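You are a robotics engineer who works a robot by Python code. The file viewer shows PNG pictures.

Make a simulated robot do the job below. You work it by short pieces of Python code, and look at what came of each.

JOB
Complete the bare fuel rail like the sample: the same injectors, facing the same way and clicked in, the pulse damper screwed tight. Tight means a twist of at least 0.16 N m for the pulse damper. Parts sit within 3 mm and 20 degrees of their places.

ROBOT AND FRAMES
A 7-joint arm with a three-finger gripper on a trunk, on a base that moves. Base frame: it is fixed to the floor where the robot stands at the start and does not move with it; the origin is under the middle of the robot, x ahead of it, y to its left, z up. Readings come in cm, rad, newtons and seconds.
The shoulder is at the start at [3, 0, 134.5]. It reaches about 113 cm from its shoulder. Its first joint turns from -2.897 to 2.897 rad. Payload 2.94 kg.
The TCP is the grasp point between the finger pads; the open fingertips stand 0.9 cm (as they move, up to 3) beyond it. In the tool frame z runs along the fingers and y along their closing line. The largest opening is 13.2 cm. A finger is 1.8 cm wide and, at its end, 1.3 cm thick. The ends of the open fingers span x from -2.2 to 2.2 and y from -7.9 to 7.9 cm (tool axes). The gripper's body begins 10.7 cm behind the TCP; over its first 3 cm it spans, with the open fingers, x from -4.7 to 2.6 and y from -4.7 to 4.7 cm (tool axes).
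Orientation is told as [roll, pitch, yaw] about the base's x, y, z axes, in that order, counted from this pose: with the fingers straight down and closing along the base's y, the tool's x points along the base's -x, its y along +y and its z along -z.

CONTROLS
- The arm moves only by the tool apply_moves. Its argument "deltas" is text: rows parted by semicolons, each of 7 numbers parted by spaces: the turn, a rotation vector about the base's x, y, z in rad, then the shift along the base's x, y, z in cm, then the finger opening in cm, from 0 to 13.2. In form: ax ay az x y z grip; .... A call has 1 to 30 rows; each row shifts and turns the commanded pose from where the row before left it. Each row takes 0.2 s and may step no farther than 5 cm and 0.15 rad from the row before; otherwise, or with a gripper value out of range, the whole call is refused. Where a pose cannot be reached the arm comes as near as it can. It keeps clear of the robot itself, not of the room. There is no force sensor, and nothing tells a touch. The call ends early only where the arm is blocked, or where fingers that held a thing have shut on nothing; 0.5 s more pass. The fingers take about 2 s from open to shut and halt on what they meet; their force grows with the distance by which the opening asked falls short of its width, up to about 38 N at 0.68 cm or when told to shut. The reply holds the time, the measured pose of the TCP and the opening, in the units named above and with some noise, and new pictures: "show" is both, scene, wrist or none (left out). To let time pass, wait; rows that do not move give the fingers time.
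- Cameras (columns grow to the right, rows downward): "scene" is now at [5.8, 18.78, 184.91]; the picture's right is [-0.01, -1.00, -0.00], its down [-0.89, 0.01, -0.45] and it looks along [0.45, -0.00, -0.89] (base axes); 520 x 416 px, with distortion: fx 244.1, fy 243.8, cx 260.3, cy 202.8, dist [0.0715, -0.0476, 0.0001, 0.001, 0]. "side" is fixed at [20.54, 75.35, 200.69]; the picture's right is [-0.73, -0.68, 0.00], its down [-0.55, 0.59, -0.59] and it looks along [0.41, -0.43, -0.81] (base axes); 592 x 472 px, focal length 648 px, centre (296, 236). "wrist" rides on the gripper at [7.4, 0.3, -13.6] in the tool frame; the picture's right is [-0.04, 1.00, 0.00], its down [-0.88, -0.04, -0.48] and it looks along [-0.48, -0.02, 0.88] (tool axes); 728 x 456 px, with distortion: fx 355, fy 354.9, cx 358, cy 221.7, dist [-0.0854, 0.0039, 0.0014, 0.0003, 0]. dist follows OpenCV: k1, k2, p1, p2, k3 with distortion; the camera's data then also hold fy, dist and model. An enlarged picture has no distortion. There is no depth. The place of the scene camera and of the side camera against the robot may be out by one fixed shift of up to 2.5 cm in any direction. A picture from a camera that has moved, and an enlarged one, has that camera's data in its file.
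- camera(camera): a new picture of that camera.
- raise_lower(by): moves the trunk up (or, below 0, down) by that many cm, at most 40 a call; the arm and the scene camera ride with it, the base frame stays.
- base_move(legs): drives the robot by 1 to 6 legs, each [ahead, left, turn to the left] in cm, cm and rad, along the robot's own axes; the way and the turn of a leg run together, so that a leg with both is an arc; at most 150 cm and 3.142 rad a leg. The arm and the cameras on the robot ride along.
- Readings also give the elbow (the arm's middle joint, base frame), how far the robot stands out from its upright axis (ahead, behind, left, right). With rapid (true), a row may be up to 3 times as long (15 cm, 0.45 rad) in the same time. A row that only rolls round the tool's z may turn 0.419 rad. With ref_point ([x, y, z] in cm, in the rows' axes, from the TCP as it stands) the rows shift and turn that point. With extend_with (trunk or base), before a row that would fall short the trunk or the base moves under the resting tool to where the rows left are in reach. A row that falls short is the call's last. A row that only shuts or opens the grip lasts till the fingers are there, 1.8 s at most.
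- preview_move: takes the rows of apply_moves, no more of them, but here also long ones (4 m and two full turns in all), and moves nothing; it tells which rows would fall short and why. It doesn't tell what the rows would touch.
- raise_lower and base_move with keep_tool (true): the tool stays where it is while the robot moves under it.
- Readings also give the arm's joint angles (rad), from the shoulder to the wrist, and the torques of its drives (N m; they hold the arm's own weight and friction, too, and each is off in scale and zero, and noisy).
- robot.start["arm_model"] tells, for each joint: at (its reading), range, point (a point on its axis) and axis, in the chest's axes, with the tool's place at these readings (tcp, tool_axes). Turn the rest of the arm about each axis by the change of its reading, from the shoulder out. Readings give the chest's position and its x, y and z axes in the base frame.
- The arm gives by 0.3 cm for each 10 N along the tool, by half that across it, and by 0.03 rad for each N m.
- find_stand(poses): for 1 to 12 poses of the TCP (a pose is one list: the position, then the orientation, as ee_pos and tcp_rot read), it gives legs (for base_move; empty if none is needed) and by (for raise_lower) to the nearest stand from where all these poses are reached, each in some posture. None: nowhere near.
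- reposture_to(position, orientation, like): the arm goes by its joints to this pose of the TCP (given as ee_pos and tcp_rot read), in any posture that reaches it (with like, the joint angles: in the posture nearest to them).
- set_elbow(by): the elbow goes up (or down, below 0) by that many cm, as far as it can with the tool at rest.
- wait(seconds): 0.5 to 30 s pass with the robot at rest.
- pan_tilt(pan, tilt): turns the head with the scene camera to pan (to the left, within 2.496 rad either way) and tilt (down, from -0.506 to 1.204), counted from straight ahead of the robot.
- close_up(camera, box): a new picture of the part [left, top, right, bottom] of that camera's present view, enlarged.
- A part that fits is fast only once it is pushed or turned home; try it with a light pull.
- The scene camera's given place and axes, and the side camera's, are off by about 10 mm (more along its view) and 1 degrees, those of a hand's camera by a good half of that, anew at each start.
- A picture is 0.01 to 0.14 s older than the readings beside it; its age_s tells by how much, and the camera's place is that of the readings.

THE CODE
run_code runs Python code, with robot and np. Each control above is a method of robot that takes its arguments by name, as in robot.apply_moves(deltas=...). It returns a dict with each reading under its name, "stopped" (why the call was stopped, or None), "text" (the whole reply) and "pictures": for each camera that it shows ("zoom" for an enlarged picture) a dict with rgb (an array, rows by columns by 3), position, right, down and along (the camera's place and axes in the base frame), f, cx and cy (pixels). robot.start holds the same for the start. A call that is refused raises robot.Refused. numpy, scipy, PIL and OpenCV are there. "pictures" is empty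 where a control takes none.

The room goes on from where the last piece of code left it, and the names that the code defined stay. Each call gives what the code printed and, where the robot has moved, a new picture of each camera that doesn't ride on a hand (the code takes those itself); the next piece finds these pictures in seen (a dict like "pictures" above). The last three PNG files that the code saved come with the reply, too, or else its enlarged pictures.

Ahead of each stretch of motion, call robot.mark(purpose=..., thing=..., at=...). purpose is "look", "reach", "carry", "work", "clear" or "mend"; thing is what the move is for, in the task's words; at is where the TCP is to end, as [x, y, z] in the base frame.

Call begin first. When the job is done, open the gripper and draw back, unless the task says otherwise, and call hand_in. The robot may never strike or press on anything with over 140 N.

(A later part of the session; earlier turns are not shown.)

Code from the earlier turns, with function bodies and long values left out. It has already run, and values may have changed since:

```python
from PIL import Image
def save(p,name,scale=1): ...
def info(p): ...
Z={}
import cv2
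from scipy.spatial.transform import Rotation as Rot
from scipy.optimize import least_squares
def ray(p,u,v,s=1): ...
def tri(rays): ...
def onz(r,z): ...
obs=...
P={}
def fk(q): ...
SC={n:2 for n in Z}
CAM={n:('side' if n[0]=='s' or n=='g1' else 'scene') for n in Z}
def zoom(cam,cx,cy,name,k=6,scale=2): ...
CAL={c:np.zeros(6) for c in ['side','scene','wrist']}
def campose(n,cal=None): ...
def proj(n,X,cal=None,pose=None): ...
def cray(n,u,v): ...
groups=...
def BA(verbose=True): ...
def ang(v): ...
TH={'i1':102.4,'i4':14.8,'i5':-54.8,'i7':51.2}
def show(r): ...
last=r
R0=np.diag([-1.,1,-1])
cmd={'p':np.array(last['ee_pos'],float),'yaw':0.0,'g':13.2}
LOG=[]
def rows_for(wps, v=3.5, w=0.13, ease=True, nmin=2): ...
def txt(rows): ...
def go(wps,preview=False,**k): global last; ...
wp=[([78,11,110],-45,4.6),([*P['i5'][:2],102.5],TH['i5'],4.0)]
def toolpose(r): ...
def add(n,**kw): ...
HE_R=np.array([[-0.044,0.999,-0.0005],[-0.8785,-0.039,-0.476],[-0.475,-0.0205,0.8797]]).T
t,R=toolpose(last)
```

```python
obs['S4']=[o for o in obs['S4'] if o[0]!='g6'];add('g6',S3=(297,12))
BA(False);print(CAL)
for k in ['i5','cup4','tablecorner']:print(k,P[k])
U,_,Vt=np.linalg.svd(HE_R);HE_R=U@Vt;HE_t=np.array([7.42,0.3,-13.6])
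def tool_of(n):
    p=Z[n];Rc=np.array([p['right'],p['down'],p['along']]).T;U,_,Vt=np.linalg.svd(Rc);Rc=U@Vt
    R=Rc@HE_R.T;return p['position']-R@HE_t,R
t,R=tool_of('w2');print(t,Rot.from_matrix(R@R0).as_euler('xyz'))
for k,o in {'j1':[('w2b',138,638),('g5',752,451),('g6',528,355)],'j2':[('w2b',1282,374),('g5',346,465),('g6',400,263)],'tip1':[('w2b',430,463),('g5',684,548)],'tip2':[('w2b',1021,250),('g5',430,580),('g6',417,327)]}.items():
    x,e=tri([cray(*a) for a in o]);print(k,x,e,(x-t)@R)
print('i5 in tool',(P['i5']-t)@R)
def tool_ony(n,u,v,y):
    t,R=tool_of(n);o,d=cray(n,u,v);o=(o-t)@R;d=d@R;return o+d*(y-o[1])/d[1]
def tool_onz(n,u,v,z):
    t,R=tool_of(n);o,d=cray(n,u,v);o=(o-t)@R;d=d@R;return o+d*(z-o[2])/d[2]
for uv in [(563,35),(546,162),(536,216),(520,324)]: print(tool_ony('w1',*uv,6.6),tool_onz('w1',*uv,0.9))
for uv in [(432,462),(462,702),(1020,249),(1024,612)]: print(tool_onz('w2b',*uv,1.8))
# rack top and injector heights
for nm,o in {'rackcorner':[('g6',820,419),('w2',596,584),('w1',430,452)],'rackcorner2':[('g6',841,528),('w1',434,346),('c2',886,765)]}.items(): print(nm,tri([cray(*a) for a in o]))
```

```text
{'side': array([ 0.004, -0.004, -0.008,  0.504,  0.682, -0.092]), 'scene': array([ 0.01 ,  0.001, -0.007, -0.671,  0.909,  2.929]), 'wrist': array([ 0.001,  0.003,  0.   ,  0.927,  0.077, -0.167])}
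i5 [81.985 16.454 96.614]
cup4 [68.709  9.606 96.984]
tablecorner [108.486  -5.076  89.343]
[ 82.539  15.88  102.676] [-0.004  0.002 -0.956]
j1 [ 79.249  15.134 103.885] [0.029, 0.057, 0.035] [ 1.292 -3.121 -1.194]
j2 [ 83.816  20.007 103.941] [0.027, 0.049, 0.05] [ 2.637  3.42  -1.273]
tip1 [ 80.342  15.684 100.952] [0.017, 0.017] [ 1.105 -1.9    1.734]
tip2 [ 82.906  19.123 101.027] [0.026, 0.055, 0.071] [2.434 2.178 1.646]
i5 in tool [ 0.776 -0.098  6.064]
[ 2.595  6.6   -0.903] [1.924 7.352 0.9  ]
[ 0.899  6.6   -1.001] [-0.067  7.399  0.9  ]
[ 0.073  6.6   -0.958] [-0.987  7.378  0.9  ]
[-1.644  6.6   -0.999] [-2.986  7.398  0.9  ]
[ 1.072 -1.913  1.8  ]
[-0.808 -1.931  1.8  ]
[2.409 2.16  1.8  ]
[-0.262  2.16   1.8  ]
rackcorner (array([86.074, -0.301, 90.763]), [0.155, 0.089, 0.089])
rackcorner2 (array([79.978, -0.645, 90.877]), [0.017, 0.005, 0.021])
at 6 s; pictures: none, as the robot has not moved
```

```python
# undistorted stand-in for the start wrist picture
p=dict(robot.start['pictures']['wrist']);Z['w0']=p;SC['w0']=1;CAM['w0']='wrist'
def und(p,u,v,s):
    K=np.array([[p['f'],0,p['cx']],[0,p['fy'],p['cy']],[0,0,1]])
    x,y=cv2.undistortPoints(np.array([[[(u+.5)/s-.5,(v+.5)/s-.5]]],float),K,np.array(p['dist']))[0,0];return x*p['f']+p['cx'],y*p['f']+p['cy']
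Image.fromarray(p['rgb'][195:295,130:230]).resize((1000,1000),Image.BICUBIC).save('t.png')
# tool points: (station picture, x, y, z-name, observations)
TP=[('w1',2.17,6.6,'zo',[('w1',563,35)]),('w1',0.43,6.6,'zo',[('w1',546,162)]),('w1',-0.43,6.6,'zo',[('w1',536,216)]),('w1',-2.17,6.6,'zo',[('w1',520,324)]),
('w0',0.87,-6.6,'zo',[('w0',*und(p,272.5,314,1.5))]),('w0',-0.87,-6.6,'zo',[('w0',*und(p,287.5,368,1.5))]),
('w2',0.87,-2,'z4',[('w2b',432,462),('g5',684,548)]),('w2',-0.87,-2,'z4',[('w2b',462,702)]),('w2',2.17,2,'z4',[('w2b',1020,249),('g5',430,580),('g6',417,327)]),('w2',-0.43,2,'z4',[('w2b',1024,612)])]
TZ={'zo':0.8,'z4':3.0}
from scipy.sparse import lil_matrix
def BA(verbose=False,thr=3):
    ks=list(obs);cs=list(CAL);tz=list(TZ)
    names={o[0] for k in ks for o in obs[k]}|{o[0] for t in TP for o in t[4]}
    for k in ks:
        if k not in P: P[k]=tri([cray(*o) for o in obs[k]])[0]
    x0=np.r_[np.concatenate([CAL[c] for c in cs]),np.concatenate([P[k] for k in ks]),[TZ[k] for k in tz]]
    n0=6*len(cs);TL={t[0]:tool_of(t[0]) for t in TP}
    by={n:[(i,o[1],o[2]) for i,k in enumerate(ks) for o in obs[k] if o[0]==n] for n in names}
    by={n:(np.array([a[0] for a in v],int),np.array([a[1:] for a in v],float)) for n,v in by.items() if v}
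    gi=[[ks.index(k) for k in g] for g in groups]
    def un(x): return {c:x[6*i:6*i+6] for i,c in enumerate(cs)},x[n0:n0+3*len(ks)].reshape(-1,3),dict(zip(tz,x[n0+3*len(ks):]))
    def f(x):
        cal,Q,zz=un(x);r=[];ps={n:campose(n,cal) for n in names}
        for c in cs: r+=[cal[c][:3]/(0.008 if c=='wrist' else 0.015),cal[c][3:]/(0.8 if c=='wrist' else 2.5)]
        for n,(i,uv) in by.items(): r.append(((proj(n,Q[i],pose=ps[n])-uv)/(1.0*max(1,Z[n]['f']/500) if CAM[n]=='wrist' else 1.0)).ravel())
        for g in gi: z=Q[g,2];r.append((z-z.mean())/0.02)
        for s,X,Y,zn,oo in TP:
            t,R=TL[s]
            for n,u,v in oo: r.append((proj(n,t+R@[X,Y,zz[zn]],pose=ps[n])-[u,v])/4)
        r.append([(zz['zo']-0.75)/0.1])
        return np.concatenate(r)
    s=least_squares(f,x0,loss='soft_l1',f_scale=2,x_scale='jac');cal,Q,zz=un(s.x);CAL.update(cal);P.update(dict(zip(ks,Q)));TZ.update(zz)
    print('cost',round(s.cost,1),CAL,TZ)
    for k in ks:
        e=[(n,np.round(proj(n,P[k])-[u,v],1).tolist()) for n,u,v in obs[k]];e=[a for a in e if max(map(abs,a[1]))>thr]
        if verbose or e: print(k,P[k],e)
    if verbose:
        for s,X,Y,zn,oo in TP:
            t,R=TL[s];print(X,Y,[(n,np.round(proj(n,t+R@[X,Y,TZ[zn]])-[u,v],1)) for n,u,v in oo])
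BA(True)
t,R=tool_of('w2');print('i5 in tool',(P['i5']-t)@R)
print(tri([cray(*a) for a in [('g6',841,528),('w1',434,346),('c2',886,765)]]))
```

```text
cost 44.9 {'side': array([ 0.003, -0.005, -0.008,  0.852,  1.059,  1.519]), 'scene': array([ 0.01 , -0.001, -0.008, -0.053,  1.428,  4.47 ]), 'wrist': array([ 0.004,  0.003, -0.001,  0.803, -0.269,  1.133])} {'zo': np.float64(0.7290612602809725), 'z4': np.float64(2.914366029162564)}
cup1 [63.59  40.974 95.744] []
cup2 [65.336 30.424 95.741] []
cup3 [67.078 19.897 95.746] []
cup4 [68.786  9.349 95.745] []
stud [69.639  4.059 95.606] []
i1 [80.372 42.497 95.392] []
i2 [80.758 35.954 95.408] []
i3 [81.174 29.35  95.399] []
i4 [81.555 22.776 95.392] []
i5 [81.986 16.195 95.381] []
i6 [82.353  9.635 95.391] []
i7 [82.757  3.05  95.394] []
S1 [ 88.104  45.018 108.561] []
S3 [ 91.599  23.938 108.553] []
S4 [ 93.333  13.384 108.548] []
b1 [66.137 36.029 94.576] []
b2 [62.779 35.482 94.571] []
b3 [69.595 14.936 94.585] []
b4 [66.239 14.394 94.575] []
b5 [67.262  1.505 89.479] []
sb1 [ 90.687  40.07  101.661] []
sb2 [ 87.321  39.531 101.663] []
sb3 [ 94.157  18.982 101.651] []
sb4 [ 90.799  18.449 101.654] []
sb5 [91.863  5.514 96.498] []
damp [47.455 23.632 90.185] []
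platecorner_top [66.33  -0.016 89.135] []
platecorner_bot [66.343 -0.098 88.016] []
tablecorner [108.437  -5.225  88.095] []
b6 [72.768  2.403 89.51 ] []
2.17 6.6 [('w1', array([0.2, 3.1]))]
0.43 6.6 [('w1', array([-2.5, -0.2]))]
-0.43 6.6 [('w1', array([-1.4,  2. ]))]
-2.17 6.6 [('w1', array([-2.1, -1.1]))]
0.87 -6.6 [('w0', array([0.3, 1.4]))]
-0.87 -6.6 [('w0', array([0.8, 0.2]))]
0.87 -2 [('w2b', array([1.4, 1.6])), ('g5', array([-1. , -3.3]))]
-0.87 -2 [('w2b', array([  1.5, -12.5]))]
2.17 2 [('w2b', array([-1.2,  5.5])), ('g5', array([ 3.2, -3.2])), ('g6', array([0. , 2.3]))]
-0.43 2 [('w2b', array([-1.7,  0.5]))]
i5 in tool [ 0.562 -0.241  7.297]
(array([80.039, -0.825, 89.645]), [0.031, 0.02, 0.045])
at 6 s; pictures: t.png
```

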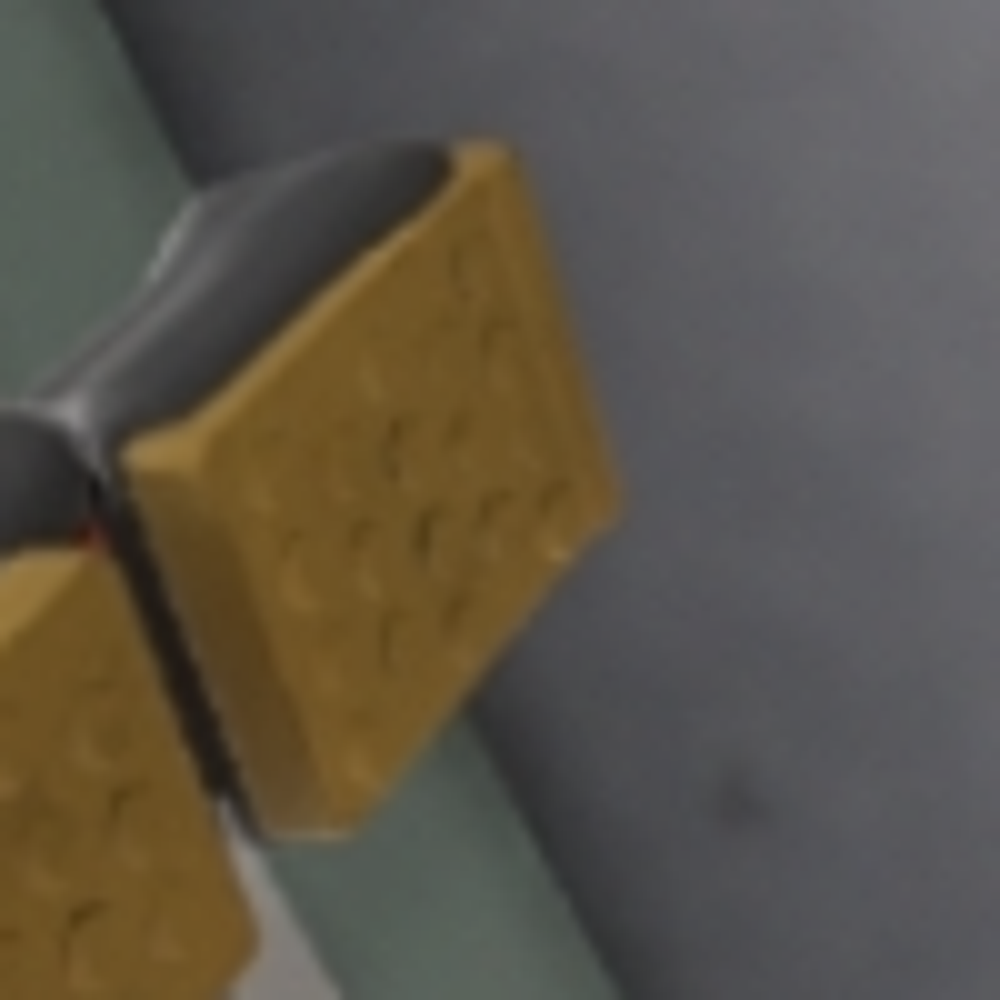

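```python
def now():
    p=robot.camera(camera='wrist')['pictures']['wrist'];Z['_']=p
    t,R=tool_of('_');return t,R
def rep():
    t,R=now();e=Rot.from_matrix(R@R0).as_euler('xyz');print('true',t,'tilt z-axis',R[:,2],'yaw',round(np.degrees(e[2]),2),'err',t-cmd['p']);return t,R
t,R=now();cmd['p']=t.copy()
def Ryaw(y): return Rot.from_euler('z',y,degrees=True).as_matrix()@R0
g=P['i5']-Ryaw(TH['i5'])@[0,0.04,0]
robot.mark(purpose='reach',thing='green injector',at=[g[0],g[1],93.4])
go([([g[0],g[1],99.5],TH['i5'],3.6),([g[0],g[1],93.4],TH['i5'],3.2)],v=2.2)
t,R=rep();print((P['i5']-t)@R)
zoom('wrist',364,228,'w3',k=1);zoom('wrist',340,215,'w3b',k=3);zoom('side',275,195,'g7',k=5)
```

```text
cmd {'p': array([81.954, 16.172, 93.4  ]), 'yaw': -54.8, 'g': 3.2}
{'stopped': None, 'time_s': 7.7, 'ee_pos': [82.02, 16.08, 93.3], 'tcp_rot': [-0.003, 0.002, -0.959], 'width': 3.37, 'joint angles': [-0.091, 0.855, 0.445, 1.194, 0.002, 0.646, 1.047], 'joint torques': [-0.11, -43.59, -23.86, -5.32, 0.41, 0.23, 0.01], 'chest position': [11.85, 10.08, 134.36], 'robot x, y, heading': [11.16, 9.87, -0.001]}
true [82.042 16.115 93.443] tilt z-axis [-0.005 -0.001 -1.   ] yaw -54.79 err [ 0.088 -0.057  0.043]
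[ 0.102 -0.008 -1.938]
at 8 s; pictures: scene, side, w3.png, w3b.png, g7.png
```

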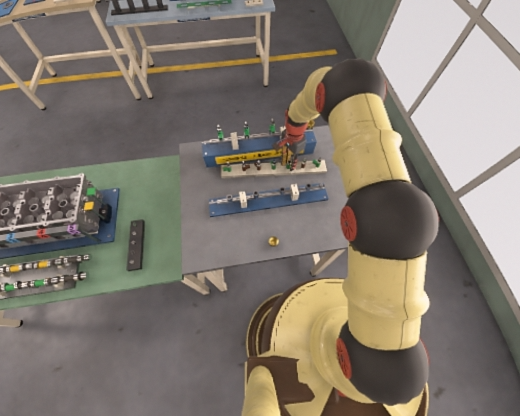

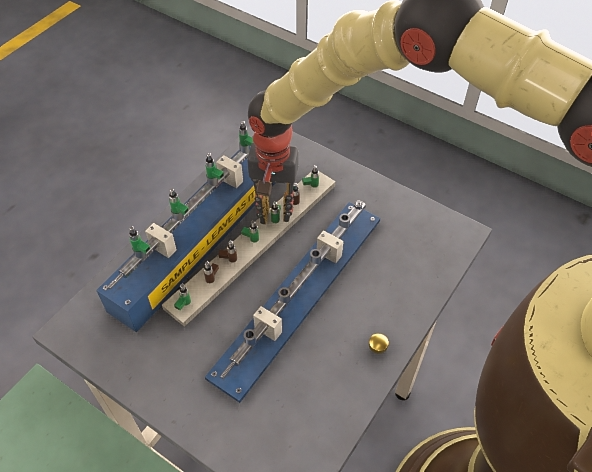

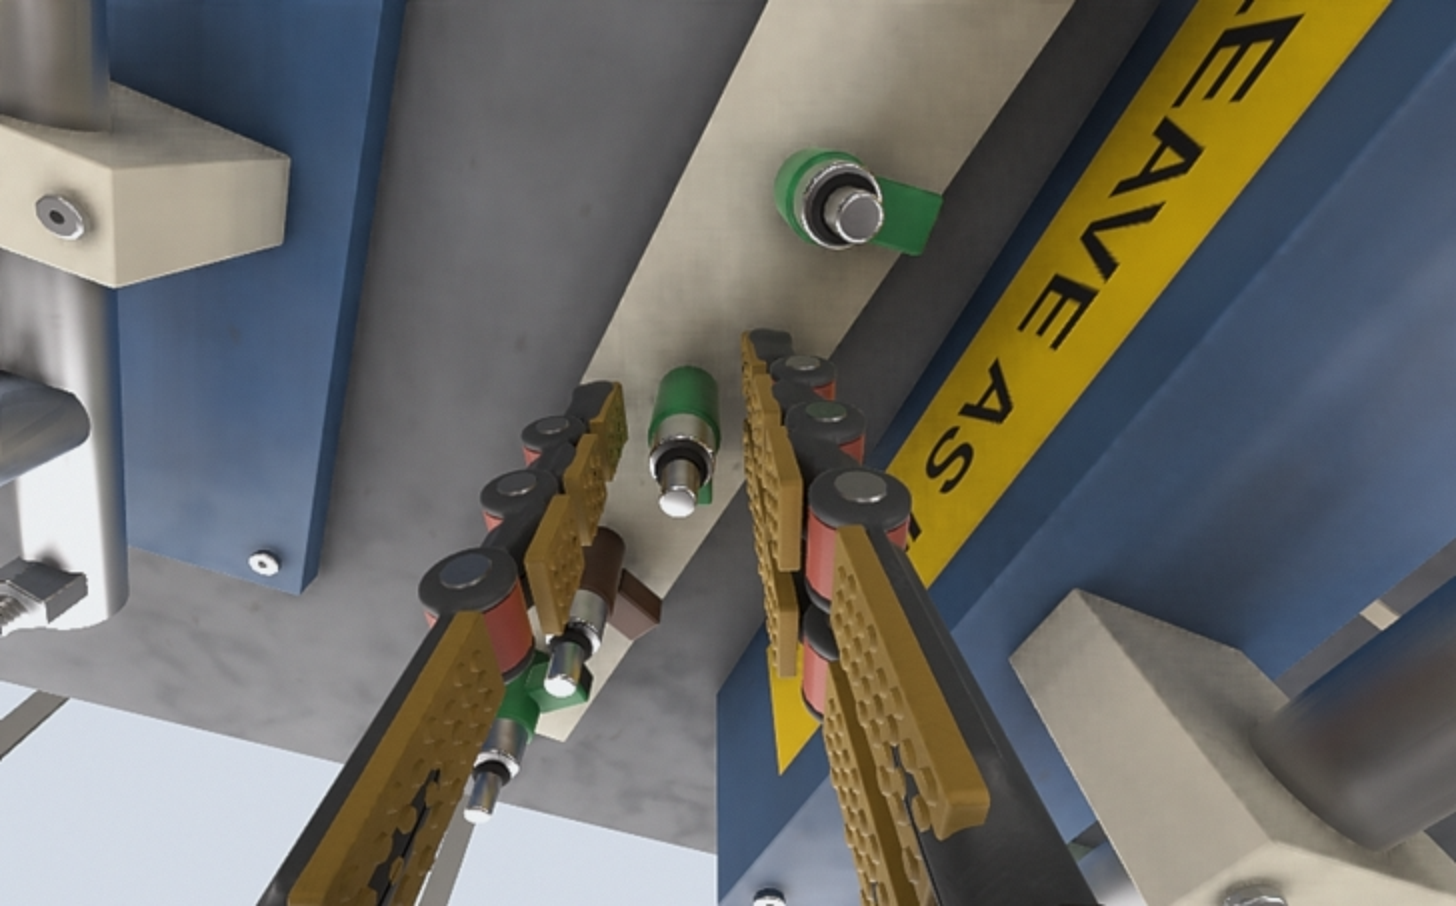

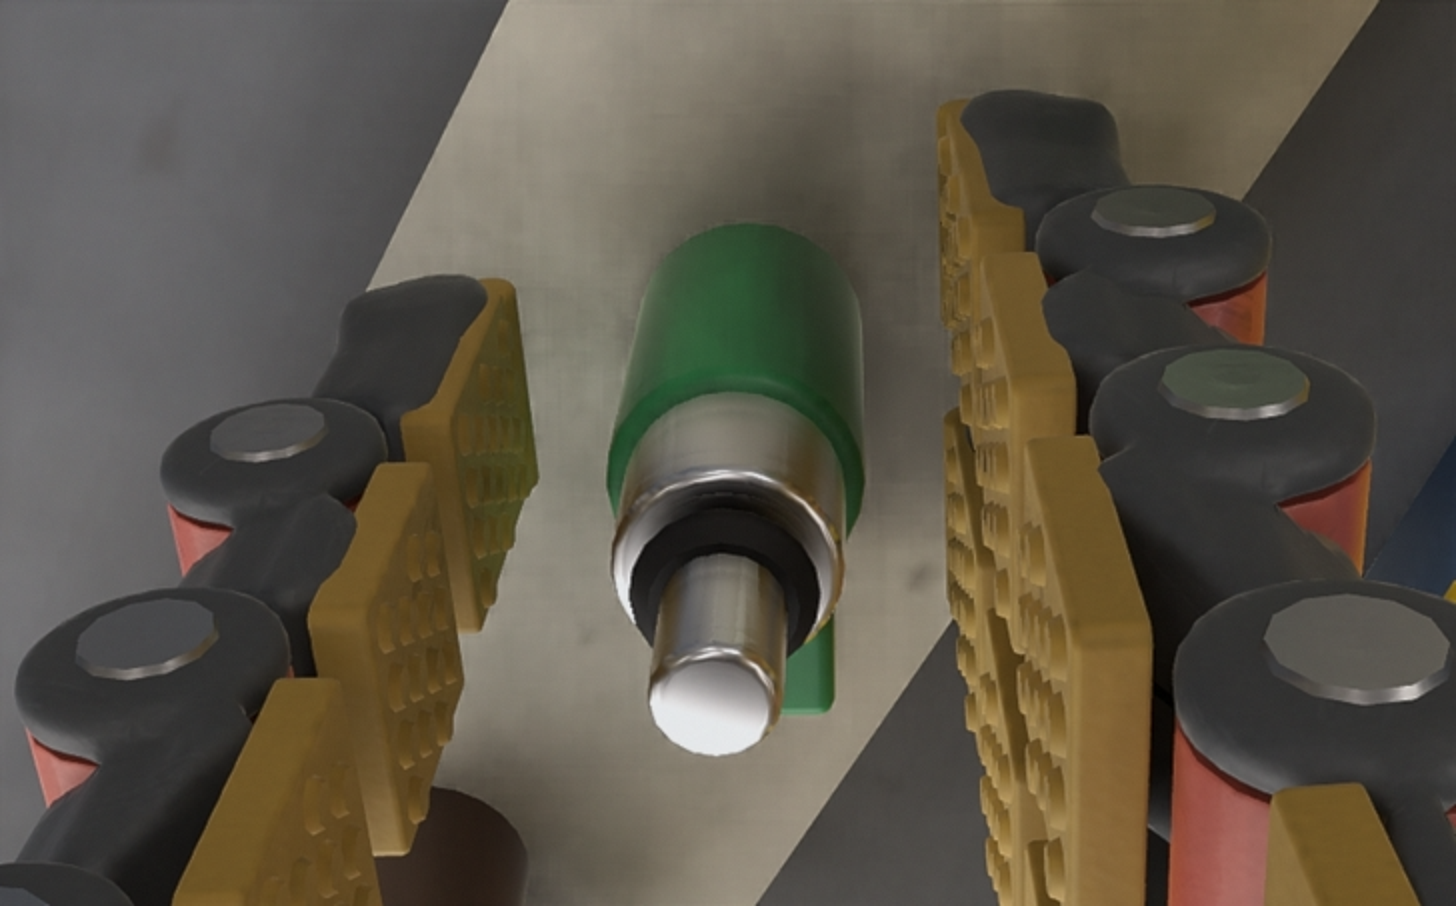

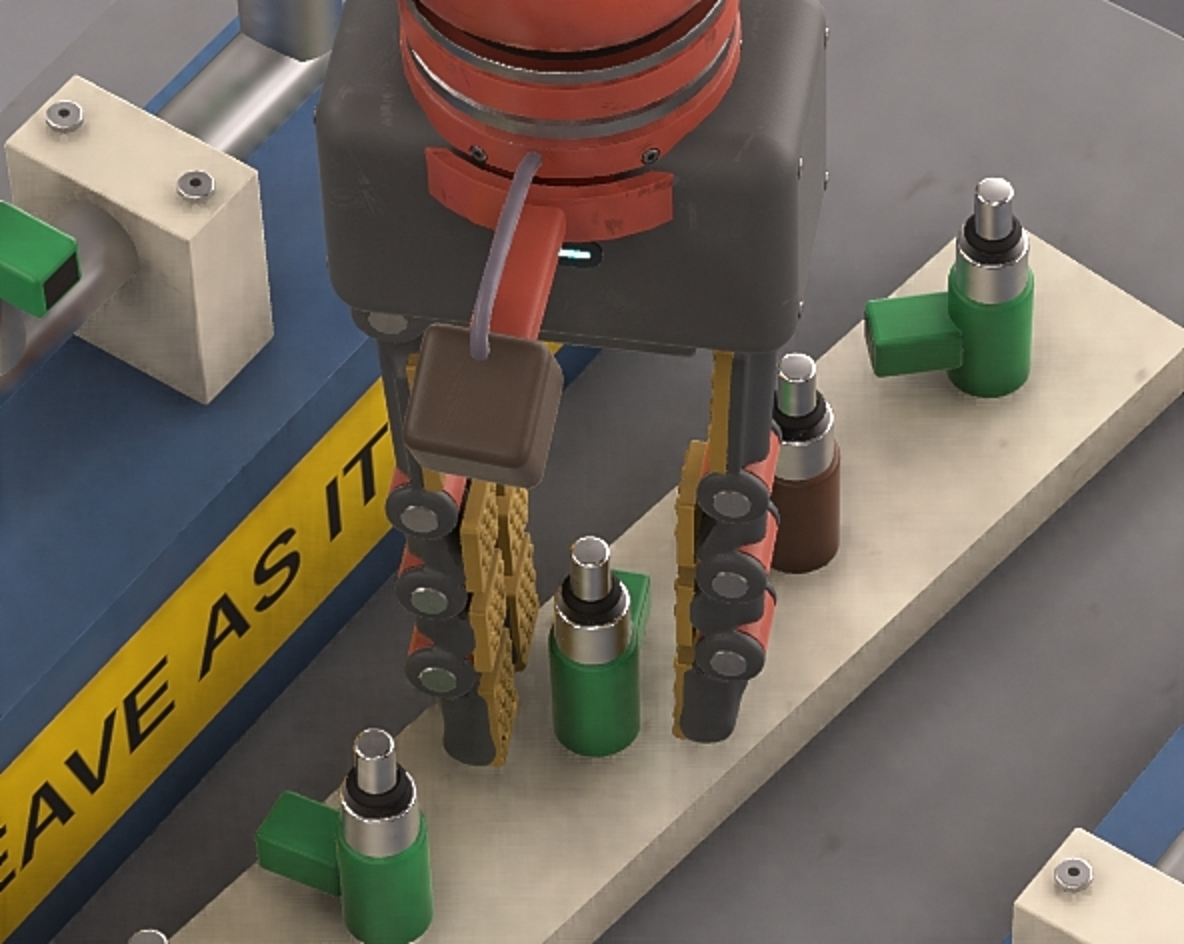

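```python
add('w3',b3=(56,217),b6=(262,565),i4=(857,216),i6=(561,683),i7=(477,813));add('w3b',i5=(712,702));BA()
t,R=now();print((P['i5']-t)@R)
def grip(g,extra=0):
    global last
    r=robot.apply_moves(deltas='; '.join([f'0 0 0 0 0 0 {g}']*(1+extra)));cmd['g']=g;last=r;show(r);return r
grip(0);rep()
zoom('wrist',340,215,'w4b',k=3);zoom('side',275,195,'g8',k=5)
for k in ['cup4','cup1']:print(P[k])
d=P['cup1']-P['cup4']; railang=np.degrees(np.arctan2(d[1],d[0]))+90; print('facing',railang)
c=cmd['p'];wp=[([c[0],c[1],97],cmd['yaw'],0),([c[0],c[1],101.5],cmd['yaw']-4,0),([c[0]-2,c[1]-1,103.5],cmd['yaw']-20,0),([*P['cup4'][:2],102.6],railang-360,0)]
go(wp,preview=True)
```

```text
cost 64.1 {'side': array([ 0.004, -0.007, -0.009,  1.049,  1.15 ,  1.564]), 'scene': array([ 0.012, -0.001, -0.008, -0.101,  1.521,  4.555]), 'wrist': array([ 0.002,  0.003, -0.001,  0.802, -0.305,  1.115])} {'zo': np.float64(0.731311597241371), 'z4': np.float64(2.9093556302484744)}
i5 [82.042 16.195 95.382] [('w2b', [4.0, 0.6]), ('w3b', [-4.4, -2.3])]
[ 0.07   0.037 -1.938]
{'stopped': None, 'time_s': 9.4, 'ee_pos': [82.02, 16.17, 93.51], 'tcp_rot': [-0.005, 0.002, -0.959], 'width': 1.81, 'joint angles': [-0.091, 0.852, 0.445, 1.197, 0.0, 0.646, 1.049], 'joint torques': [0.17, -43.61, -22.5, -5.07, 0.41, 0.35, 0.04], 'chest position': [11.87, 10.09, 134.36], 'robot x, y, heading': [11.17, 9.87, -0.001]}
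true [82.001 16.123 93.559] tilt z-axis [-0.005 -0.002 -1.   ] yaw -54.78 err [ 0.048 -0.049  0.159]
[68.812  9.363 95.782]
[63.578 40.958 95.774]
facing 189.40704061975438
19 every row is in reach
at 9 s; pictures: scene, side, w4b.png, g8.png
```

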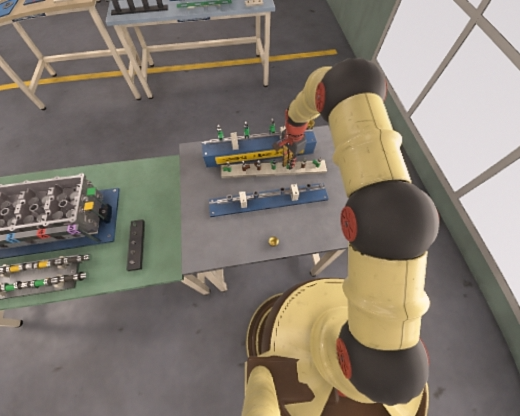

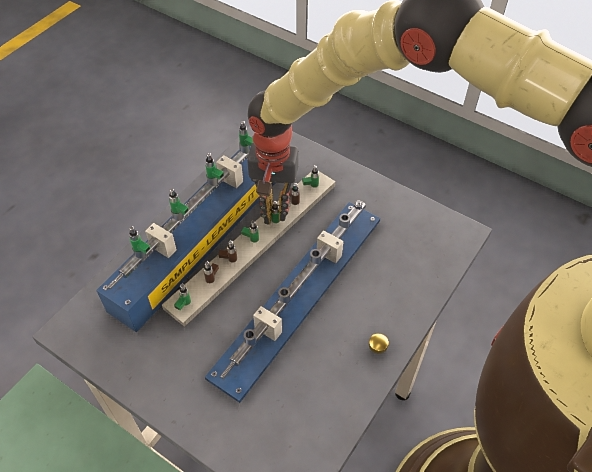

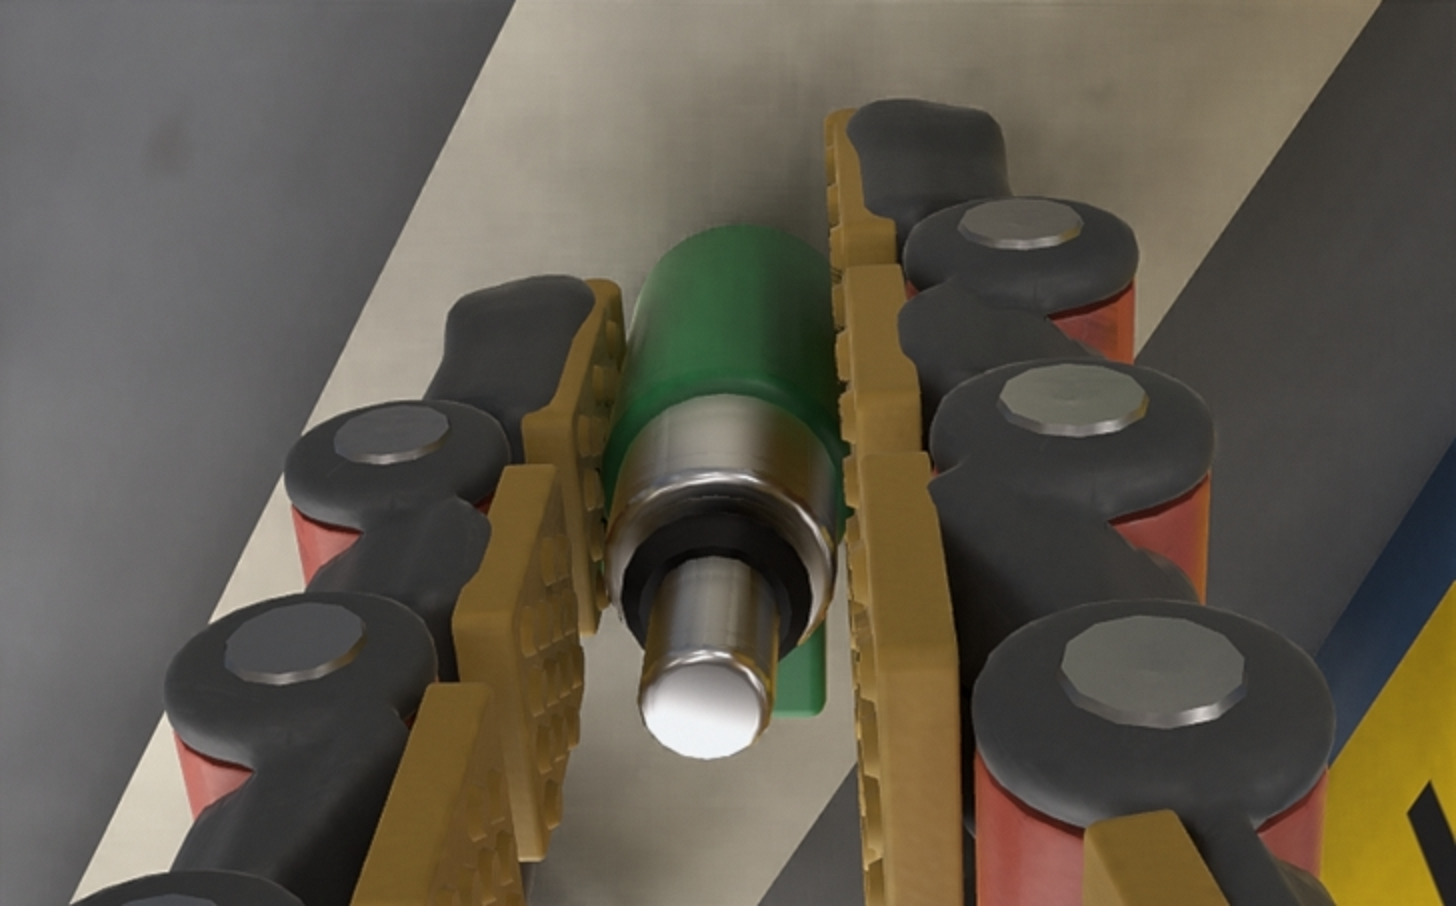

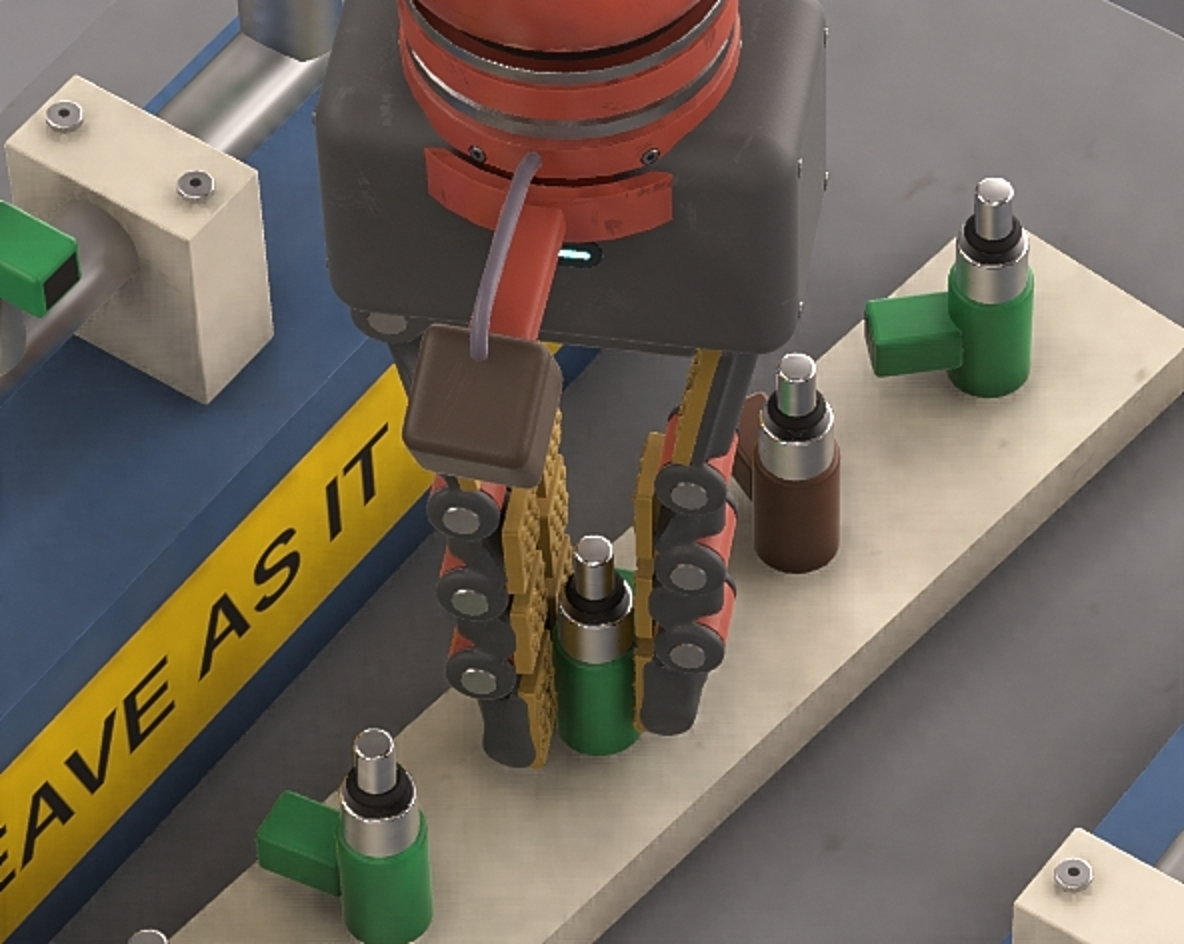

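```python
robot.mark(purpose='carry',thing='green injector',at=[float(x) for x in wp[-1][0]])
go(wp,v=2.8);t,R=rep()
zoom('wrist',364,228,'w5',k=1);zoom('wrist',340,205,'w5b',k=3);zoom('side',340,208,'g9',k=6)
```

```text
cmd {'p': array([ 68.812,   9.363, 102.6  ]), 'yaw': np.float64(-170.59295938024562), 'g': 0}
{'stopped': None, 'time_s': 13.7, 'ee_pos': [68.79, 9.35, 102.6], 'tcp_rot': [0.004, 0.0, -2.98], 'width': 1.78, 'joint angles': [0.01, 0.415, 0.581, 1.625, -0.003, 0.515, 2.974], 'joint torques': [0.25, -34.48, -20.89, -3.84, 0.32, 0.27, -0.05], 'chest position': [11.69, 9.87, 134.44], 'robot x, y, heading': [11.16, 9.87, -0.001]}
true [ 68.735   9.284 102.67 ] tilt z-axis [-0.001 -0.003 -1.   ] yaw -170.75 err [-0.077 -0.079  0.07 ]
at 14 s; pictures: scene, side, w5.png, w5b.png, g9.png
```

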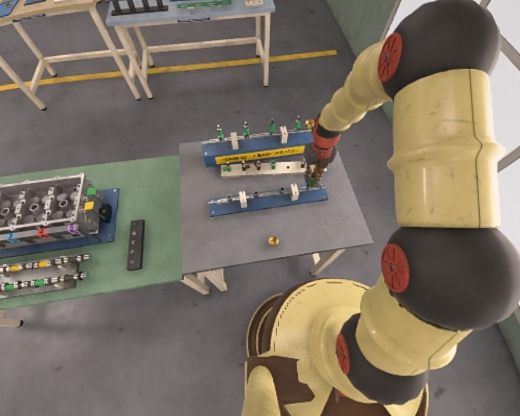

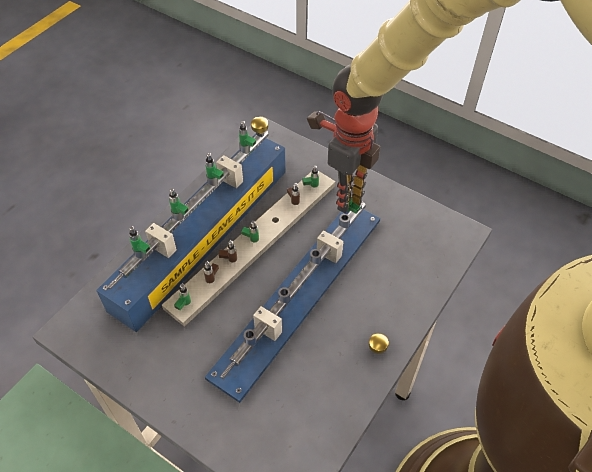

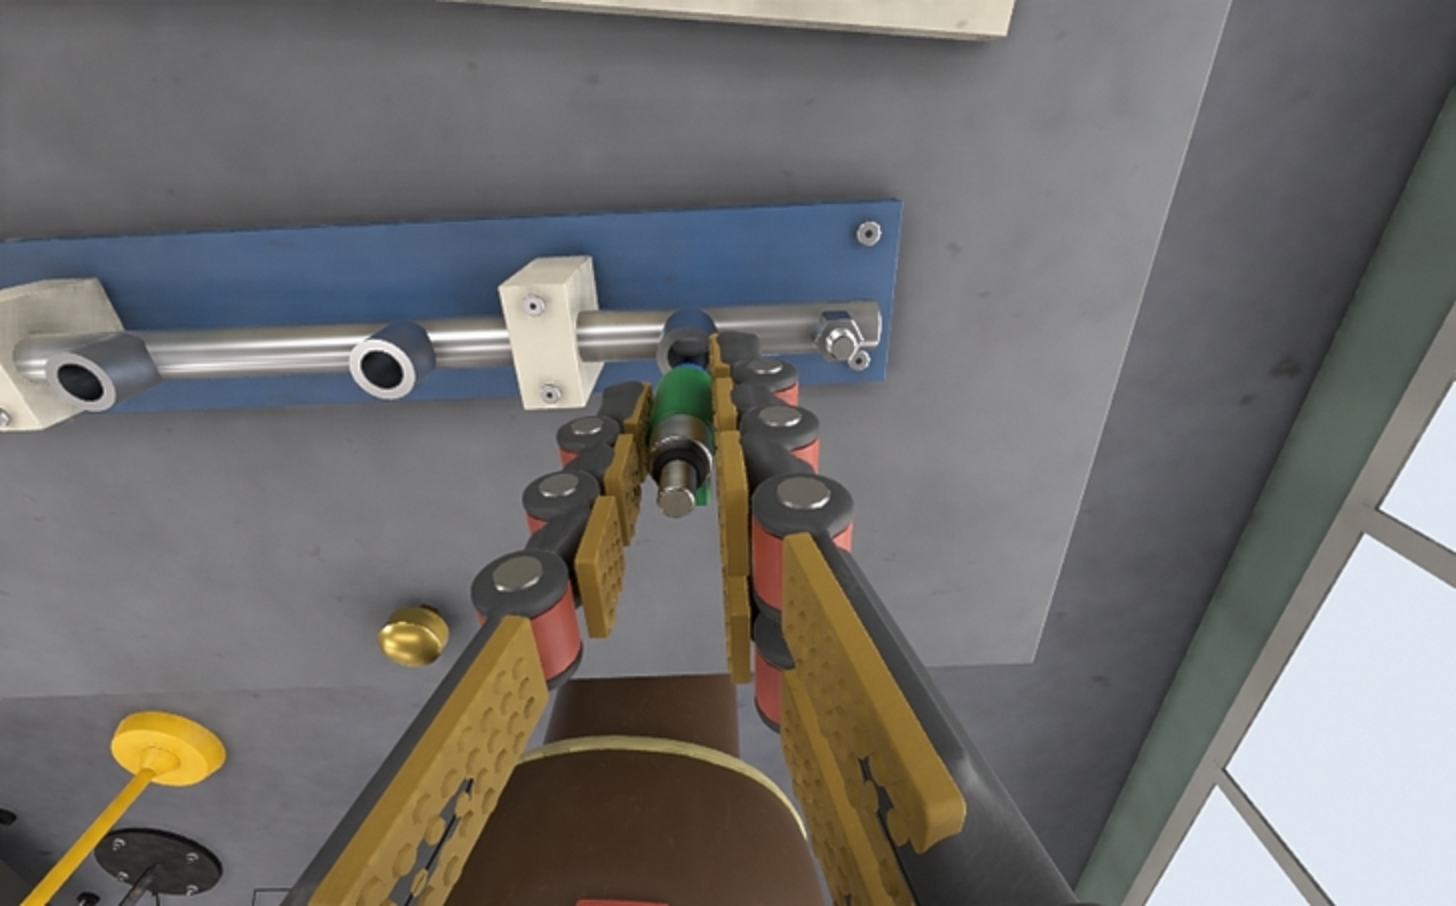

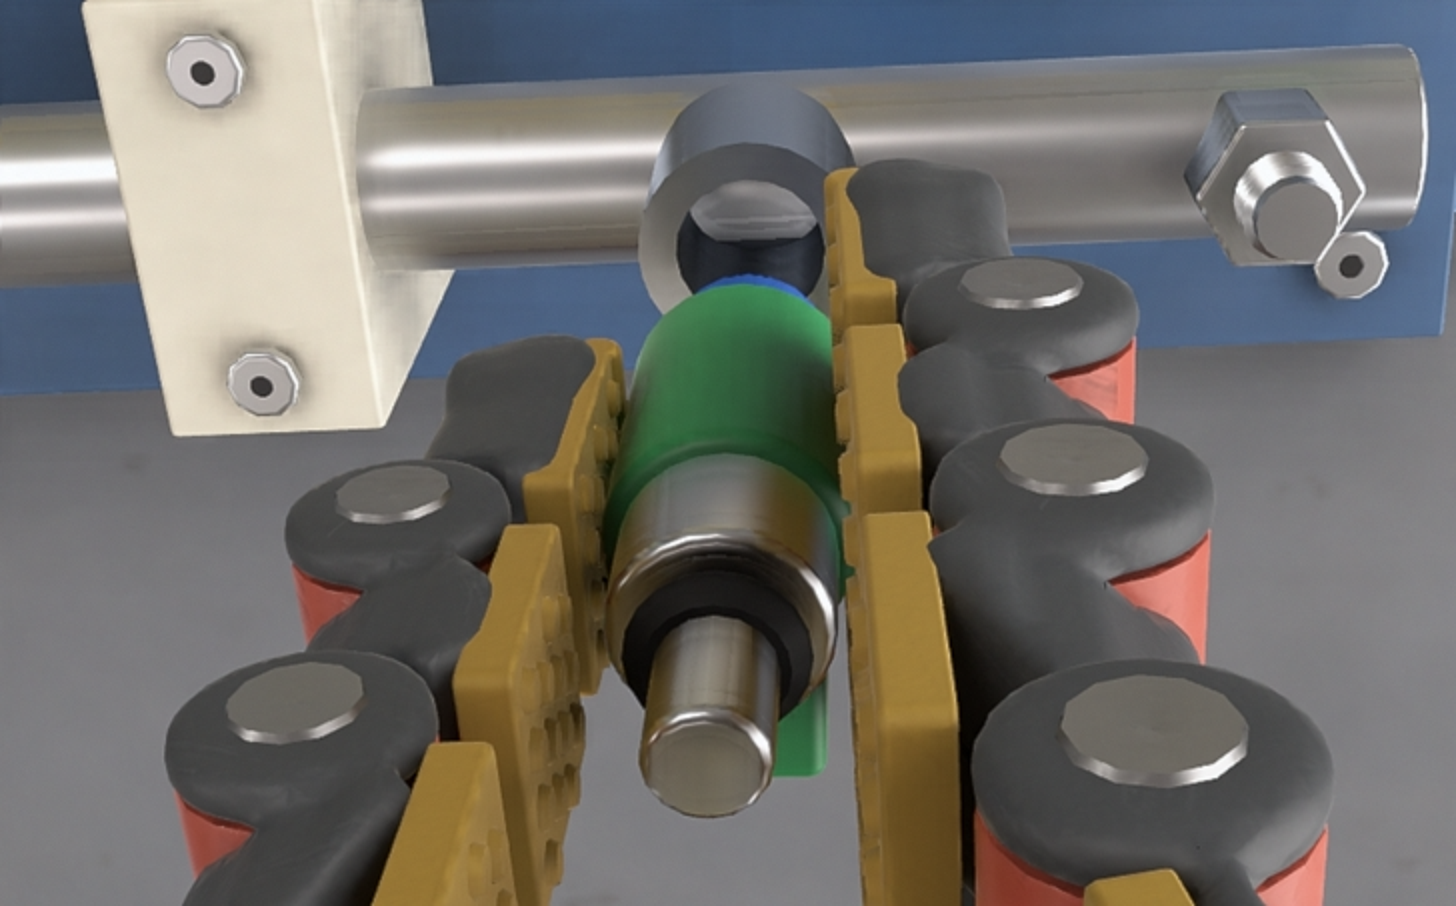

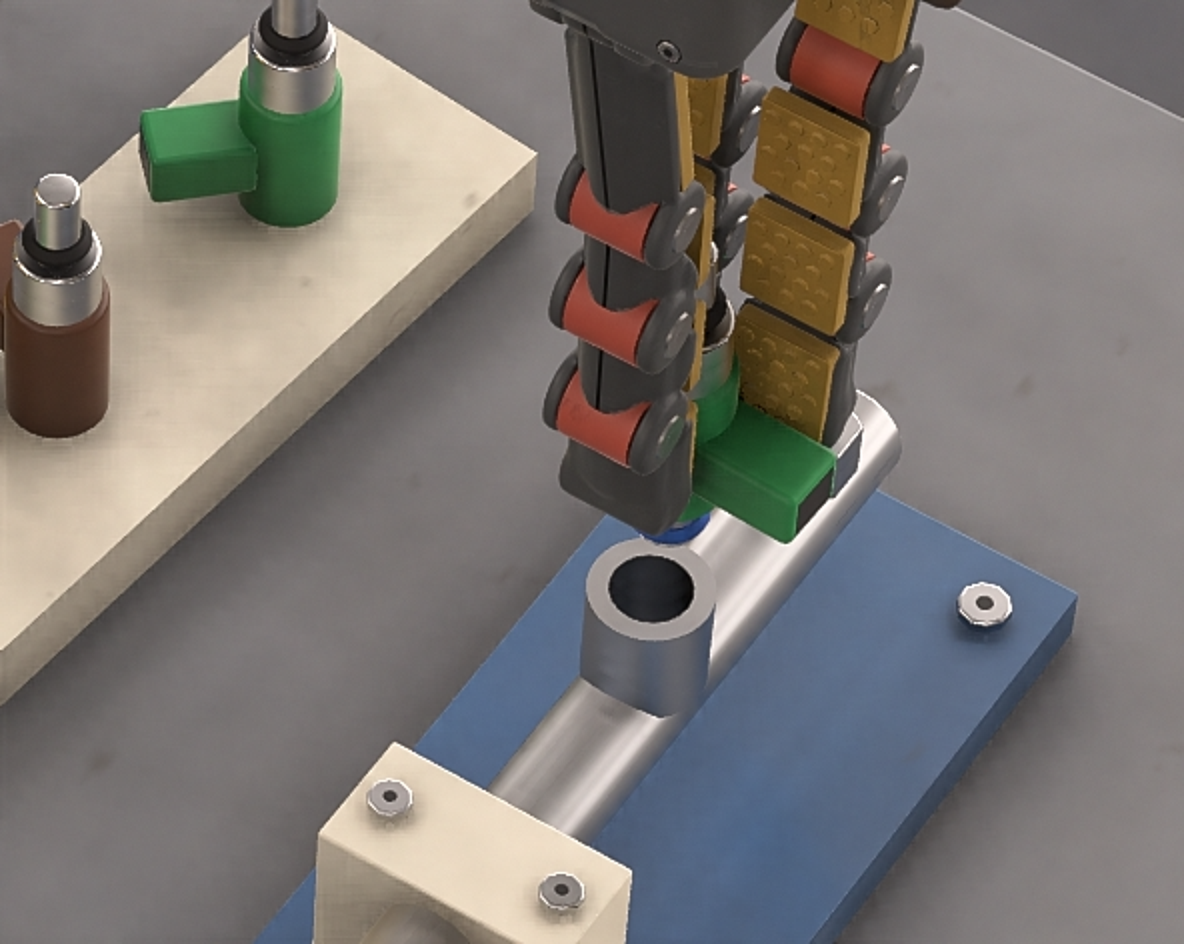

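```python
ST={}
def skey(n): return None if CAM[n]=='side' else (CAM[n],)+tuple(np.round(Z[n]['position'],2))
def nomcam(n,st=None):
    p=Z[n];R=np.array([p['right'],p['down'],p['along']]).T;U,_,Vt=np.linalg.svd(R);R=U@Vt;o=np.array(p['position'],float)
    e=(ST if st is None else st).get(skey(n)) if n in CAM else None
    if e is not None: o=o+e[3:];R=Rot.from_rotvec(e[:3]).as_matrix()@R
    return o,R
def campose(n,cal=None,st=None):
    c=(cal or CAL)[CAM[n]];o,R=nomcam(n,st)
    return o+R@c[3:],R@Rot.from_rotvec(c[:3]).as_matrix()
def tool_of(n,st=None):
    o,Rc=nomcam(n,st);R=Rc@HE_R.T;return o-R@HE_t,R
def sig(n): return 0.7*max(1,Z[n]['f']/600) if CAM[n]=='wrist' else 0.7
def BA(verbose=False,thr=3):
    ks=list(obs);cs=list(CAL);tz=list(TZ)
    names=sorted({o[0] for k in ks for o in obs[k]}|{o[0] for t in TP for o in t[4]})
    sk=sorted({skey(n) for n in names}-{None})
    for k in ks:
        if k not in P: P[k]=tri([cray(*o) for o in obs[k]])[0]
    x0=np.r_[np.concatenate([CAL[c] for c in cs]),np.concatenate([ST.get(s,np.zeros(6)) for s in sk]),np.concatenate([P[k] for k in ks]),[TZ[k] for k in tz]]
    n0=6*(len(cs)+len(sk))
    by={n:[(i,o[1],o[2]) for i,k in enumerate(ks) for o in obs[k] if o[0]==n] for n in names}
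    by={n:(np.array([a[0] for a in v],int),np.array([a[1:] for a in v],float)) for n,v in by.items() if v}
    gi=[[ks.index(k) for k in g] for g in groups]
    def un(x): A=x[:n0].reshape(-1,6);return dict(zip(cs,A)),dict(zip(sk,A[len(cs):])),x[n0:n0+3*len(ks)].reshape(-1,3),dict(zip(tz,x[n0+3*len(ks):]))
    def f(x):
        cal,st,Q,zz=un(x);r=[];ps={n:campose(n,cal,st) for n in names};TL={s:tool_of(s,st) for s in {t[0] for t in TP}}
        for c in cs: r+=[cal[c][:3]/(0.008 if c=='wrist' else 0.015),cal[c][3:]/(0.8 if c=='wrist' else 2.5)]
        for s in sk: r+=[st[s][:3]/0.0015,st[s][3:]/0.06]
        for n,(i,uv) in by.items(): r.append(((proj(n,Q[i],pose=ps[n])-uv)/sig(n)).ravel())
        for g in gi: z=Q[g,2];r.append((z-z.mean())/0.02)
        for s,X,Y,zn,oo in TP:
            t,R=TL[s]
            for n,u,v in oo: r.append((proj(n,t+R@[X,Y,zz[zn]],pose=ps[n])-[u,v])/4)
        r.append([(zz['zo']-0.75)/0.1])
        return np.concatenate(r)
    s=least_squares(f,x0,loss='soft_l1',f_scale=2,x_scale='jac',max_nfev=15);cal,st,Q,zz=un(s.x);CAL.update(cal);ST.update(st);P.update(dict(zip(ks,Q)));TZ.update(zz)
    print('cost',round(s.cost,1),CAL,TZ)
    for k in ks:
        e=[(n,np.round(proj(n,P[k])-[u,v],1).tolist()) for n,u,v in obs[k]];e=[a for a in e if max(map(abs,a[1]))>thr]
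        if verbose or e: print(k,P[k],e)
    if verbose:
        for s in sk: print(s[0],np.array(s[1:]),ST[s][:3]*1000,ST[s][3:])
add('w5',cup2=(80,382),cup3=(383,369),b6=(869,233))
add('w5b',b3=(202,72),b4=(261,386),stud=(1296,220),b5=(1351,266),cup4=(750,248))
BA(True)
for n in ['w2','w3','w5']: t,R=tool_of(n);print(n,t,R[:,2])
t,R=tool_of('w3');tip=(P['i5']-t)@R;ax=np.array([0,0,-1])@R;print('tip before close',tip,ax)
tip=tool_onz('w5b',704,765,tip[2]);print('tip now',tip)
t,R=tool_of('w5');print('cup in tool',(P['cup4']-t)@R,'spigot end world',t+R@(tip+ax*7.1),P['cup4'])
```

```text
cost 62.3 {'side': array([ 0.001, -0.002, -0.01 ,  0.394,  0.76 ,  1.632]), 'scene': array([ 0.005,  0.   , -0.008, -0.152,  0.839,  4.415]), 'wrist': array([ 0.003,  0.003,  0.   ,  0.802, -0.261,  1.175])} {'zo': np.float64(0.7271209416235961), 'z4': np.float64(2.887335269876067)}
cup1 [63.677 40.912 95.731] []
cup2 [65.423 30.365 95.727] []
cup3 [67.155 19.832 95.732] []
cup4 [68.864  9.284 95.734] []
stud [69.721  3.982 95.584] []
i1 [80.454 42.424 95.306] []
i2 [80.843 35.878 95.325] []
i3 [81.249 29.28  95.321] []
i4 [81.623 22.709 95.317] []
i5 [82.072 16.111 95.297] []
i6 [82.446  9.556 95.289] []
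i7 [82.827  2.971 95.314] []
S1 [ 88.22   44.963 108.459] []
S3 [ 91.714  23.887 108.448] []
S4 [ 93.449  13.332 108.443] []
b1 [66.212 35.968 94.569] []
b2 [62.863 35.418 94.561] []
b3 [69.655 14.873 94.582] []
b4 [66.303 14.332 94.575] []
b5 [67.285  1.447 89.517] []
sb1 [ 90.767  40.009 101.563] []
sb2 [ 87.41  39.47 101.57] []
sb3 [ 94.243  18.925 101.556] []
sb4 [ 90.893  18.387 101.558] []
sb5 [91.919  5.45  96.427] []
damp [47.519 23.573 90.256] []
platecorner_top [66.369 -0.078 89.167] []
platecorner_bot [66.378 -0.163 88.045] []
tablecorner [108.43   -5.289  87.991] []
b6 [72.811  2.334 89.498] []
scene [  5.8   18.78 184.91] [-0.161 -0.28   0.177] [ 0.026  0.004 -0.021]
scene [ 17.22  29.03 184.85] [ 0.125  0.231 -0.109] [-0.026 -0.003  0.019]
wrist [ 40.28 -24.46 130.02] [ 0.1   -0.032 -0.185] [-0.022 -0.002  0.015]
wrist [ 51.25 -14.55 130.06] [-0.435  1.589 -1.505] [ 0.011  0.016 -0.012]
wrist [ 76.12  10.22 116.26] [-0.542 -0.81   0.27 ] [0.014 0.008 0.002]
wrist [ 78.08  22.36 107.06] [-1.019 -1.184  0.162] [-0.047 -0.004  0.002]
wrist [ 78.56  22.12 116.29] [-0.99   0.247  1.426] [ 0.043 -0.017 -0.004]
w2 [ 82.587  15.855 102.677] [-0.005 -0.002 -1.   ]
w3 [82.012 16.098 93.457] [-0.004 -0.002 -1.   ]
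w5 [ 68.76    9.282 102.666] [-0.    -0.003 -1.   ]
tip before close [-0.022  0.049 -1.841] [-0.001  0.004  1.   ]
tip now [-0.054 -0.002 -1.841]
cup in tool [ 0.108 -0.008  6.933] spigot end world [68.703  9.226 97.407] [68.864  9.284 95.734]
at 14 s; pictures: none, as the robot has not moved
```

```python
from PIL import ImageDraw
def circ(c,r,ax=(0,0,1),n=60):
    ax=np.array(ax,float);ax/=np.linalg.norm(ax);a=np.cross(ax,[1,0,0]);a/=np.linalg.norm(a);b=np.cross(ax,a);th=np.linspace(0,2*np.pi,n)
    return np.array(c)+r*(np.outer(np.cos(th),a)+np.outer(np.sin(th),b))
def overlay(n,curves,out,box=None,k=3):
    p=Z[n];s=SC[n];im=Image.fromarray(p['rgb'])
    uv=[proj(n,c) for c in curves]
    if box is None:
        A=np.concatenate(uv);box=[A[:,0].min()-40,A[:,1].min()-40,A[:,0].max()+40,A[:,1].max()+40]
    b=[int(x/s) for x in box];im=im.crop(b);im=im.resize((int(im.width*s*k),int(im.height*s*k)),Image.BICUBIC);d=ImageDraw.Draw(im)
    for a in uv:
        for u,v in a:
            x,y=(u+.5-b[0]*s)*k,(v+.5-b[1]*s)*k;d.ellipse([x-1,y-1,x+1,y+1],fill=(255,0,0))
    im.save(out)
def injc(t,R,tip,ax): return [circ(t+R@(tip+ax*h),r,R@ax) for h,r in [(0,0.39),(5.66,0.9),(6.7,0.66)]]
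cs=injc(t,R,tip,ax)+[circ(P['cup4'],0.71),circ(P['cup4'],1.09)]
overlay('g9',cs,'o1.png',k=3);overlay('w5b',cs,'o2.png',k=1.5)
zoom('scene',314,183,'g10',k=6);overlay('g10',cs,'o3.png',k=4)
```

```text
at 14 s; pictures: o2.png, g10.png, o3.png
```

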